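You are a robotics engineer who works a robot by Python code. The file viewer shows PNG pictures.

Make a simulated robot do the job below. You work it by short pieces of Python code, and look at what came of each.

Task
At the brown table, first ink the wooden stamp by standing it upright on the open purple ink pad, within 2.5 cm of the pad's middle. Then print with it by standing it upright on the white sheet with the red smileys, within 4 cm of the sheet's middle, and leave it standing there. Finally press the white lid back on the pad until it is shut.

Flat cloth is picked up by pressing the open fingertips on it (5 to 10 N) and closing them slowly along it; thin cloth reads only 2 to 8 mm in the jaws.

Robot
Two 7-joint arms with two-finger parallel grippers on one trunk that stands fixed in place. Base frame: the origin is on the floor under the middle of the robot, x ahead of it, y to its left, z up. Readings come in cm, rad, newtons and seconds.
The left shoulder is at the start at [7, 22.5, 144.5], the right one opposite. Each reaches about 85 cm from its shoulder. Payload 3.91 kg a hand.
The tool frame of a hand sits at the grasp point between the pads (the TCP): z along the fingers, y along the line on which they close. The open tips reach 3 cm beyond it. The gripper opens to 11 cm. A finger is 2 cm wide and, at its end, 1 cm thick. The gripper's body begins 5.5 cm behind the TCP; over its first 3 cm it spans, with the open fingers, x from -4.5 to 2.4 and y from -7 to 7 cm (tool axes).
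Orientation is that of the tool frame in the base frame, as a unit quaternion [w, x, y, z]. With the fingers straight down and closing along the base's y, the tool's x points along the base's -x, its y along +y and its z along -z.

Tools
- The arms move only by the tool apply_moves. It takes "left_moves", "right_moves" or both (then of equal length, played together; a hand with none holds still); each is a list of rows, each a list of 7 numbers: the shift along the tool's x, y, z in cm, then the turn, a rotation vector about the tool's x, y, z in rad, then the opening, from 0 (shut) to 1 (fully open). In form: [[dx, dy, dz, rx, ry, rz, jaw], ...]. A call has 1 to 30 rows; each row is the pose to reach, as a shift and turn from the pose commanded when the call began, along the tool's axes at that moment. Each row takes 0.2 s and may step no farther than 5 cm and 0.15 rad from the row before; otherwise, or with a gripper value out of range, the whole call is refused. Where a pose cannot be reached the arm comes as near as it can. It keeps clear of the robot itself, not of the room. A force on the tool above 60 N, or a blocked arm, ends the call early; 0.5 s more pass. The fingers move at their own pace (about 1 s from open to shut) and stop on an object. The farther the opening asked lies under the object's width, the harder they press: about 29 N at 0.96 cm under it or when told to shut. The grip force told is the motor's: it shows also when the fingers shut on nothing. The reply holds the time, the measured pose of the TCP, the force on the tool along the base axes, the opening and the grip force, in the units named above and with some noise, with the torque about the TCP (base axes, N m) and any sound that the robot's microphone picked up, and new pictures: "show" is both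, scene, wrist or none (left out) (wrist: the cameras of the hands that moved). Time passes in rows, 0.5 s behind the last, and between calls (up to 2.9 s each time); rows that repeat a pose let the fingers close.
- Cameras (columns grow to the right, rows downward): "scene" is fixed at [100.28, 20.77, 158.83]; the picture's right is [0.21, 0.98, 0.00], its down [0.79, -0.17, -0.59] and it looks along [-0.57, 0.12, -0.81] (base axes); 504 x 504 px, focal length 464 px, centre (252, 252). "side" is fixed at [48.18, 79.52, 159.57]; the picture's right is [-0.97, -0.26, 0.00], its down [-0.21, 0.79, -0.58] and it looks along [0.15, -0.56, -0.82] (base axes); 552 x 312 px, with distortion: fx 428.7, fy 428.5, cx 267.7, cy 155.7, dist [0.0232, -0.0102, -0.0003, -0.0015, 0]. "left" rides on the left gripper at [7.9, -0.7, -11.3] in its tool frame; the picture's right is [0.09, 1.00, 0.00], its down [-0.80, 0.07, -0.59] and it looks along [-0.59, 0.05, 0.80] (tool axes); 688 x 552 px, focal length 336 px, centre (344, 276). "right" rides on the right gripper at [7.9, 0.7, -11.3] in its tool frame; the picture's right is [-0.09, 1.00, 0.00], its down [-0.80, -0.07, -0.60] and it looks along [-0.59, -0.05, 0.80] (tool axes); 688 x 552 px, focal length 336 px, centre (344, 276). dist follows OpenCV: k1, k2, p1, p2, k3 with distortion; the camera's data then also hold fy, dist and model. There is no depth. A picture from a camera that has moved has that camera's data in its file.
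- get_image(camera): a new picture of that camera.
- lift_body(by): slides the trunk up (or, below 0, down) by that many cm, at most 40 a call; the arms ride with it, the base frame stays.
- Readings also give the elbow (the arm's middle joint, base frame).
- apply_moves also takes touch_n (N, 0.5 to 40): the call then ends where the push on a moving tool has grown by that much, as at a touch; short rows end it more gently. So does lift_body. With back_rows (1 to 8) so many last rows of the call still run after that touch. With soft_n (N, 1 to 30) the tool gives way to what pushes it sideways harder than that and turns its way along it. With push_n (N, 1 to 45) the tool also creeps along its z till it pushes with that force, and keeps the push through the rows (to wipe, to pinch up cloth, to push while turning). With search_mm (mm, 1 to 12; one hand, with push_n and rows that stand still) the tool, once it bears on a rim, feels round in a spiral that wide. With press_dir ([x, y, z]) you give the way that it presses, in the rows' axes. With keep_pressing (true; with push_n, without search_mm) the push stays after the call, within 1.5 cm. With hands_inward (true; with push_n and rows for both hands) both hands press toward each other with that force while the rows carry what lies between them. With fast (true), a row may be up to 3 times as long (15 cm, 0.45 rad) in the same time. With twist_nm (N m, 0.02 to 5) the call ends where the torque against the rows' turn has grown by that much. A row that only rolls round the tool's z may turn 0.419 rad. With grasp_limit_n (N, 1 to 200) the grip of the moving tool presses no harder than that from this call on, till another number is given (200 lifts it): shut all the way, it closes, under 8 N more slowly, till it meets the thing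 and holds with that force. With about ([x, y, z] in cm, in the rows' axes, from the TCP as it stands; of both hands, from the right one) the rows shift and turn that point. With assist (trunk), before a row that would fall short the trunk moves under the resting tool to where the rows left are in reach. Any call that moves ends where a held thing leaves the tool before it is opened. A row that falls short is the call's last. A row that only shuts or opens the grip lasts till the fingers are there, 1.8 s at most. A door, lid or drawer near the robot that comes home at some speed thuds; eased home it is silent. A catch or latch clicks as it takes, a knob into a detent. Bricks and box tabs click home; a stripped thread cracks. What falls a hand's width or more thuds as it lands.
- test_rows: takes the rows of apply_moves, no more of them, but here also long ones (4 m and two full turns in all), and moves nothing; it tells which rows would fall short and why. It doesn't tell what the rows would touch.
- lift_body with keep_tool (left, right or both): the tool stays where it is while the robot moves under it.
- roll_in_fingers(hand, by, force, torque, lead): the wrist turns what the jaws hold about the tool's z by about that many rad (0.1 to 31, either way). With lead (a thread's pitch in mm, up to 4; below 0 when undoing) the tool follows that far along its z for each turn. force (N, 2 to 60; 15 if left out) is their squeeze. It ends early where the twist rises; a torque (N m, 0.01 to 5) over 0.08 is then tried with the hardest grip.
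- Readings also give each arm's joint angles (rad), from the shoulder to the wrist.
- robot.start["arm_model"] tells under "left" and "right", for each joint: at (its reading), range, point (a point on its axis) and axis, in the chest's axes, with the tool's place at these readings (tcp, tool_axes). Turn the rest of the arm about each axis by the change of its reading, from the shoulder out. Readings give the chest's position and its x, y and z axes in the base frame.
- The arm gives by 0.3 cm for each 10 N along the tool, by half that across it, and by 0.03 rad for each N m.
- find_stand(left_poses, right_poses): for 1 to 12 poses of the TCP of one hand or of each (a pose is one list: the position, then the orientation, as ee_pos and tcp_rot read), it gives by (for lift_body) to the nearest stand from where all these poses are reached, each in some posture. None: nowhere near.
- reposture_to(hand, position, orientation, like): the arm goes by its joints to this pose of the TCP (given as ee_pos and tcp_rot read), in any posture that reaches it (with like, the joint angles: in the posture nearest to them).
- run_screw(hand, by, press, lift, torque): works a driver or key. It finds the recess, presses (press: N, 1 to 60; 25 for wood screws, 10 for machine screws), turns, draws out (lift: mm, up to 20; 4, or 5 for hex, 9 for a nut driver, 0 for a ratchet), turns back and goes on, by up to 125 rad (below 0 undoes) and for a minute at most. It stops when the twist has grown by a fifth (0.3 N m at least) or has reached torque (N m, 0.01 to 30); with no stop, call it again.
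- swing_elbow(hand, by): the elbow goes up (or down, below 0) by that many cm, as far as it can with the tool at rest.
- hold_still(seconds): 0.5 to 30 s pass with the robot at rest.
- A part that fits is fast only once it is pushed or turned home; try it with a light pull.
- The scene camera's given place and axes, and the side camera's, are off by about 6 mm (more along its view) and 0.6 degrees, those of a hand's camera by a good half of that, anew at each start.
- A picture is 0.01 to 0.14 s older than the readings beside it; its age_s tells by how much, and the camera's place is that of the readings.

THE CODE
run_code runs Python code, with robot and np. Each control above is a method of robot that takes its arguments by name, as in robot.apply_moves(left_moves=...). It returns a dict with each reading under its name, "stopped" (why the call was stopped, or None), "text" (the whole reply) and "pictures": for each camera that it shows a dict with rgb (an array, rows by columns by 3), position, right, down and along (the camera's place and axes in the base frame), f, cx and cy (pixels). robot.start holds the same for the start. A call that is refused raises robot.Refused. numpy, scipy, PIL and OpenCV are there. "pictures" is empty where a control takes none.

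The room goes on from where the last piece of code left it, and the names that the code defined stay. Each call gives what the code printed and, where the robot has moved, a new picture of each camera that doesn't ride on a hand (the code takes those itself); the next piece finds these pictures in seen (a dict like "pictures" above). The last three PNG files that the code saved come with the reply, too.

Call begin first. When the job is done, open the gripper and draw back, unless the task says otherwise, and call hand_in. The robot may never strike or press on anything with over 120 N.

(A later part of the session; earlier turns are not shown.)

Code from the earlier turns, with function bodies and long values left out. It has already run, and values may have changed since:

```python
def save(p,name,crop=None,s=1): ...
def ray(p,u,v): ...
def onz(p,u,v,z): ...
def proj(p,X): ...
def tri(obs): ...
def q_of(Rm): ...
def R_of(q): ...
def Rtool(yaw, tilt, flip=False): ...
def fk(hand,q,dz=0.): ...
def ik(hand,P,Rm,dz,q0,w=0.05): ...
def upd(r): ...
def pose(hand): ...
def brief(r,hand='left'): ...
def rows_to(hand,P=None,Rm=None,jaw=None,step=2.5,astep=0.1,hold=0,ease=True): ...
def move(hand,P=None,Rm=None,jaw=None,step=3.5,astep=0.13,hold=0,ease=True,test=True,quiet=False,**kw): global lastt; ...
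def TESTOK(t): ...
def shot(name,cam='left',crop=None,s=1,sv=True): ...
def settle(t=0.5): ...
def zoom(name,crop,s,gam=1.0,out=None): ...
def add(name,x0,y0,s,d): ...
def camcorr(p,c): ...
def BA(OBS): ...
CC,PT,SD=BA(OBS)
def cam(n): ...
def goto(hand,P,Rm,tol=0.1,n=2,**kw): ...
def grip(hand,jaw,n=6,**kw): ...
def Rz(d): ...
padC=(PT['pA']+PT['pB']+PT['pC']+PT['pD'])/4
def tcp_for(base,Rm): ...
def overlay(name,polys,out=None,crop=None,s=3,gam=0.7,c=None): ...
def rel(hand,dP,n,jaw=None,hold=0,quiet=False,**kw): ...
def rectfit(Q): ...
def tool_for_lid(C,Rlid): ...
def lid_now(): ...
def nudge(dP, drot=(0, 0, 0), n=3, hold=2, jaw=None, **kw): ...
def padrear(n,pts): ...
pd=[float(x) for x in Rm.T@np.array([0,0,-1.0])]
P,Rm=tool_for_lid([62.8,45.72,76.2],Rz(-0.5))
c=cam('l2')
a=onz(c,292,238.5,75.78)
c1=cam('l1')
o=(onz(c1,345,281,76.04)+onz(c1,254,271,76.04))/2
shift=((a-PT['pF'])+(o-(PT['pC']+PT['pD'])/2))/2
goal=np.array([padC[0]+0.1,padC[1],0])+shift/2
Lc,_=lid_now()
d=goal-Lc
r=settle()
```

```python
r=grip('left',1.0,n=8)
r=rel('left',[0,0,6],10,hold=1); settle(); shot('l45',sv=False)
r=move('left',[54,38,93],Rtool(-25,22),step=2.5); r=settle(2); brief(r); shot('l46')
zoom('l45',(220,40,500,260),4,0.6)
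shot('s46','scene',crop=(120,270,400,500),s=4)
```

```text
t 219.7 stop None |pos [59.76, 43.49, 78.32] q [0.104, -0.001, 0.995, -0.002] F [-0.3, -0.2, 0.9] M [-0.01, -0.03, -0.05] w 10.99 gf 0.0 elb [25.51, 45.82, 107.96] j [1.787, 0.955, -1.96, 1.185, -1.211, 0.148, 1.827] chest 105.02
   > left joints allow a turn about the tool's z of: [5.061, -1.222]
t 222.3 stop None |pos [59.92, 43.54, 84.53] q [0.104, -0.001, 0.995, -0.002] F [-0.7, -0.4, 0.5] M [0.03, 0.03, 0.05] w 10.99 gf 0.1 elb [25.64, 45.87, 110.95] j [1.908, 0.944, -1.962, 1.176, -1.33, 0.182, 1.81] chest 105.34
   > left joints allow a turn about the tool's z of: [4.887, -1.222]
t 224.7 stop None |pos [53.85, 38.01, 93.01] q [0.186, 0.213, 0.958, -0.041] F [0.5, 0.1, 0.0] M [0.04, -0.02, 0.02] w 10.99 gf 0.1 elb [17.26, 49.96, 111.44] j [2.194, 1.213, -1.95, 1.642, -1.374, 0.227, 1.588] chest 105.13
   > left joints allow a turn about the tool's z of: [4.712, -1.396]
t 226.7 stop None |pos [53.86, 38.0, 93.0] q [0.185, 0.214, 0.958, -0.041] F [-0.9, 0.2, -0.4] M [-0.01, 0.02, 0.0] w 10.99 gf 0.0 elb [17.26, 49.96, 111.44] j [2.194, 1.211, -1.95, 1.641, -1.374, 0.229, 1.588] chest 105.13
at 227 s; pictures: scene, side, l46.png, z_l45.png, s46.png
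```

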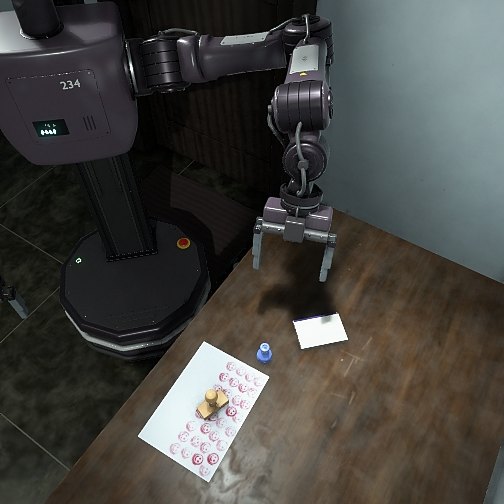

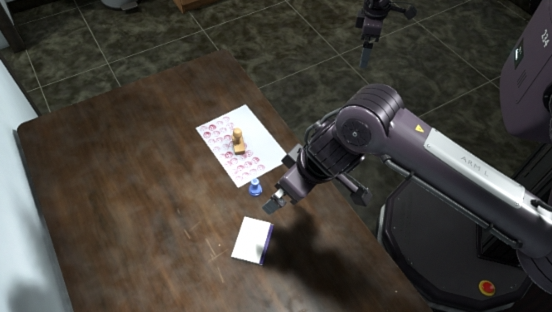

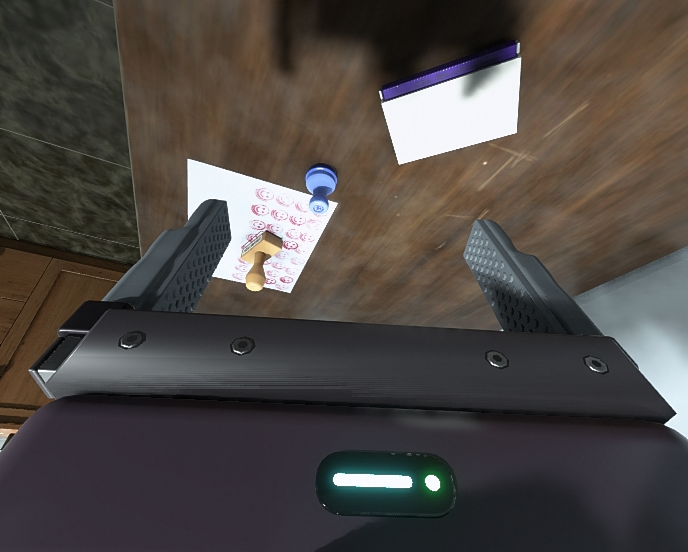

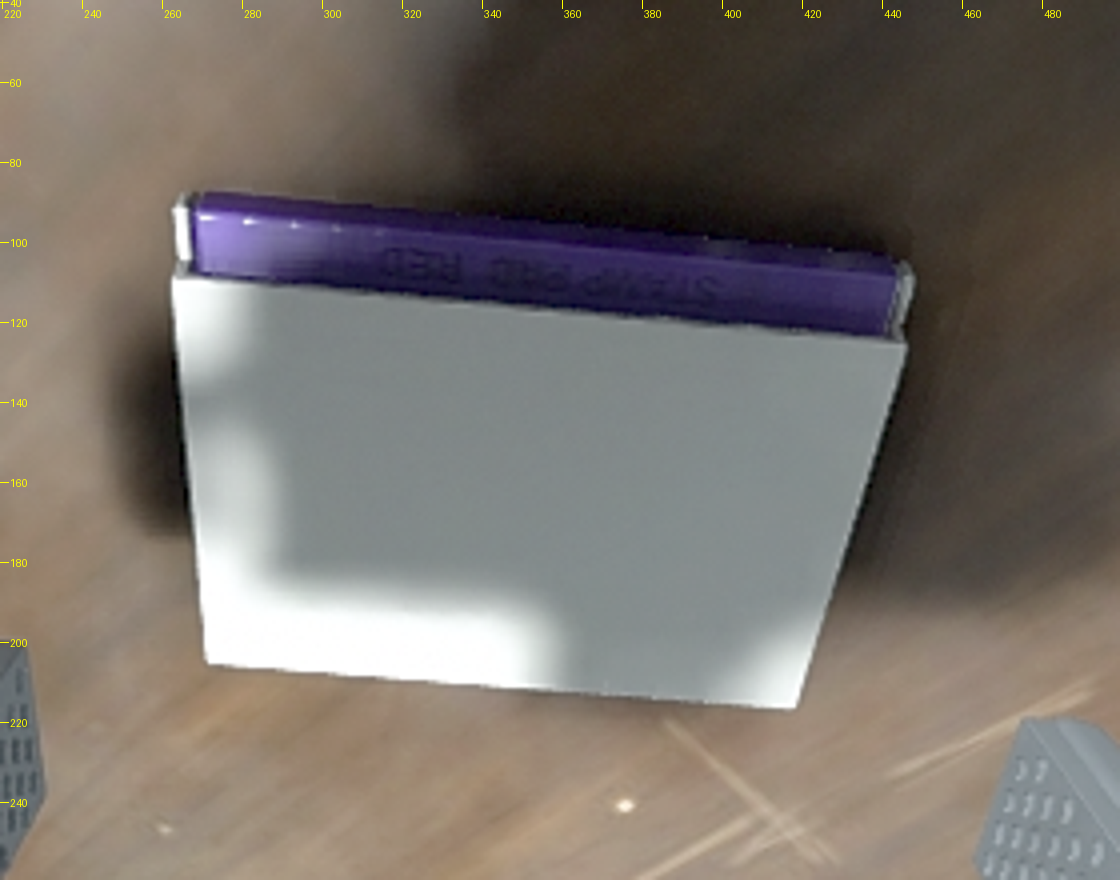

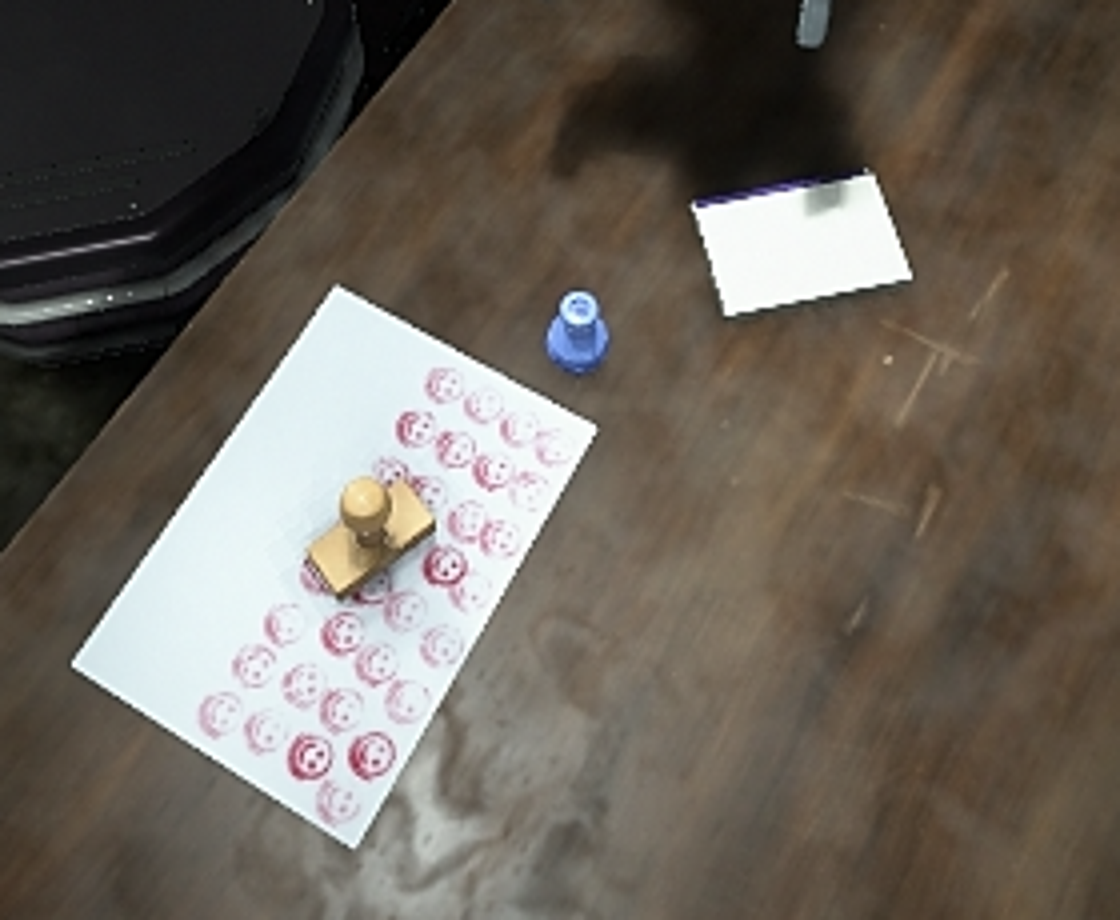

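```python
c=cam('l46')
k1,k2,k3=[onz(c,*uv,75.05) for uv in((188,159),(338,203),(290.5,293))]
mid=(k1+k3)/2; st=onz(c,262,246,76.9); kn=onz(c,254.5,285,81.4)
print(k1,k2,k3,'mid',mid,'block',st,'knob',kn,'dist',np.linalg.norm((st-mid)[:2]))
print('pad',np.mean([onz(c,*uv,76.2) for uv in((382,102),(521,57),(517,133),(399,164))],0))
r=move('left',[45,42,97],Rtool(-10,25),step=2.5); r=settle(1)
```

```text
[57.665 20.206 75.05 ] [67.505 31.252 75.05 ] [83.451 17.032 75.05 ] mid [70.558 18.619 75.05 ] block [69.412 21.07  76.9  ] knob [70.495 20.216 81.4  ] dist 2.705705804394202
pad [60.754 43.285 76.2  ]
TEST: left hand would fall short: row 6, 7 (row 6: joint 1, 3, 5 at its end (1 is at the shoulder); short by 1.3 cm and 0.035 rad; another posture of the arm reaches the last pose; with assist the robot looks for a place from which the rows are in reach)
at 228 s; pictures: scene, side
```

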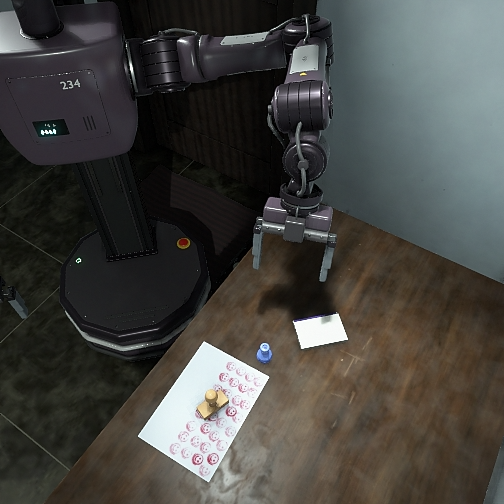

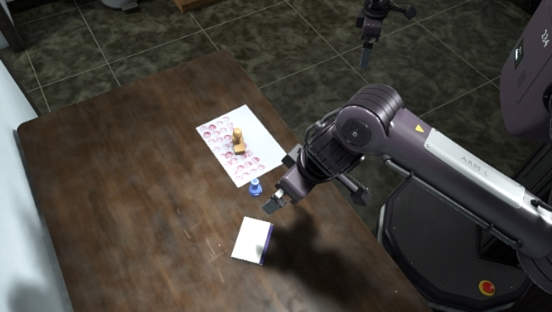

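```python
r=upd(robot.lift_body(by=18)); brief(r); r=settle(1)
shot('s47','scene',crop=(120,270,400,500),s=3)
```

```text
t 230.6 stop None |pos [53.88, 38.23, 110.97] q [0.185, 0.214, 0.958, -0.041] F [0.0, -0.3, 0.1] M [0.0, 0.03, 0.0] w 10.99 gf 0.1 elb [17.34, 50.0, 129.86] j [2.224, 1.21, -1.99, 1.644, -1.36, 0.237, 1.593] chest 123.16
at 232 s; pictures: scene, side, s47.png
```

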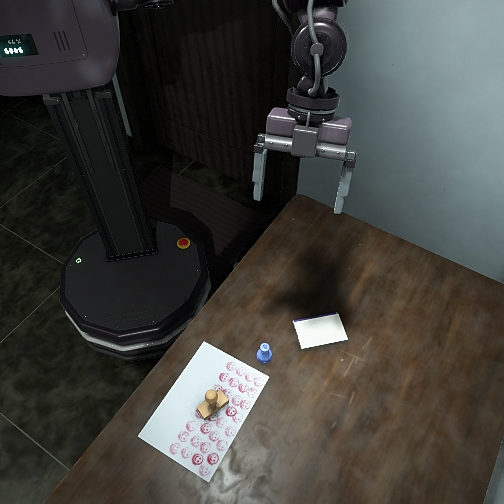

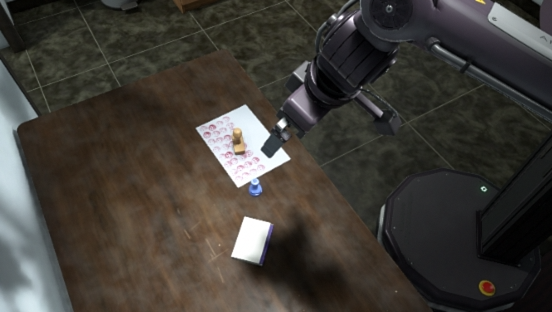

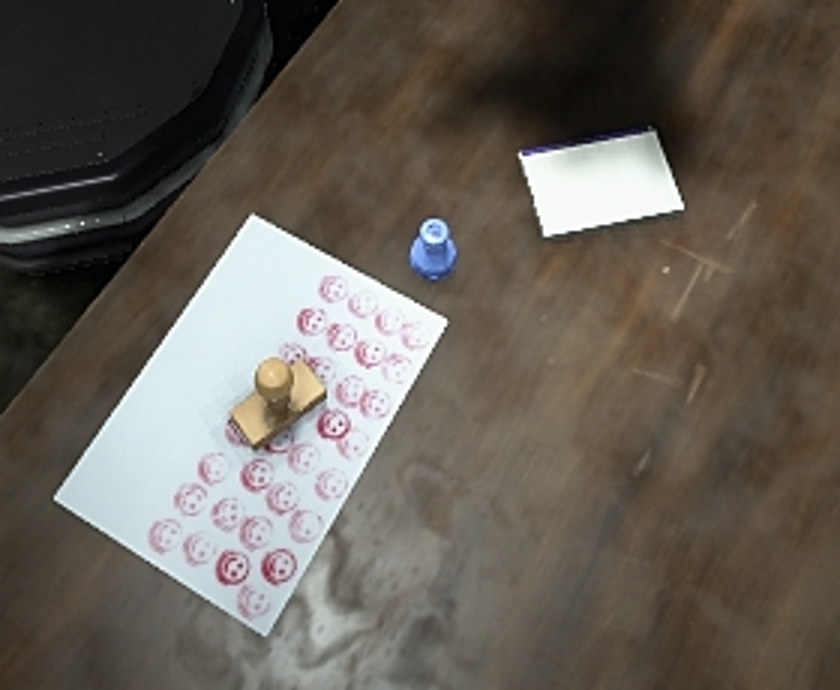

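Request:
hand_in()

```text
Handed in.
```

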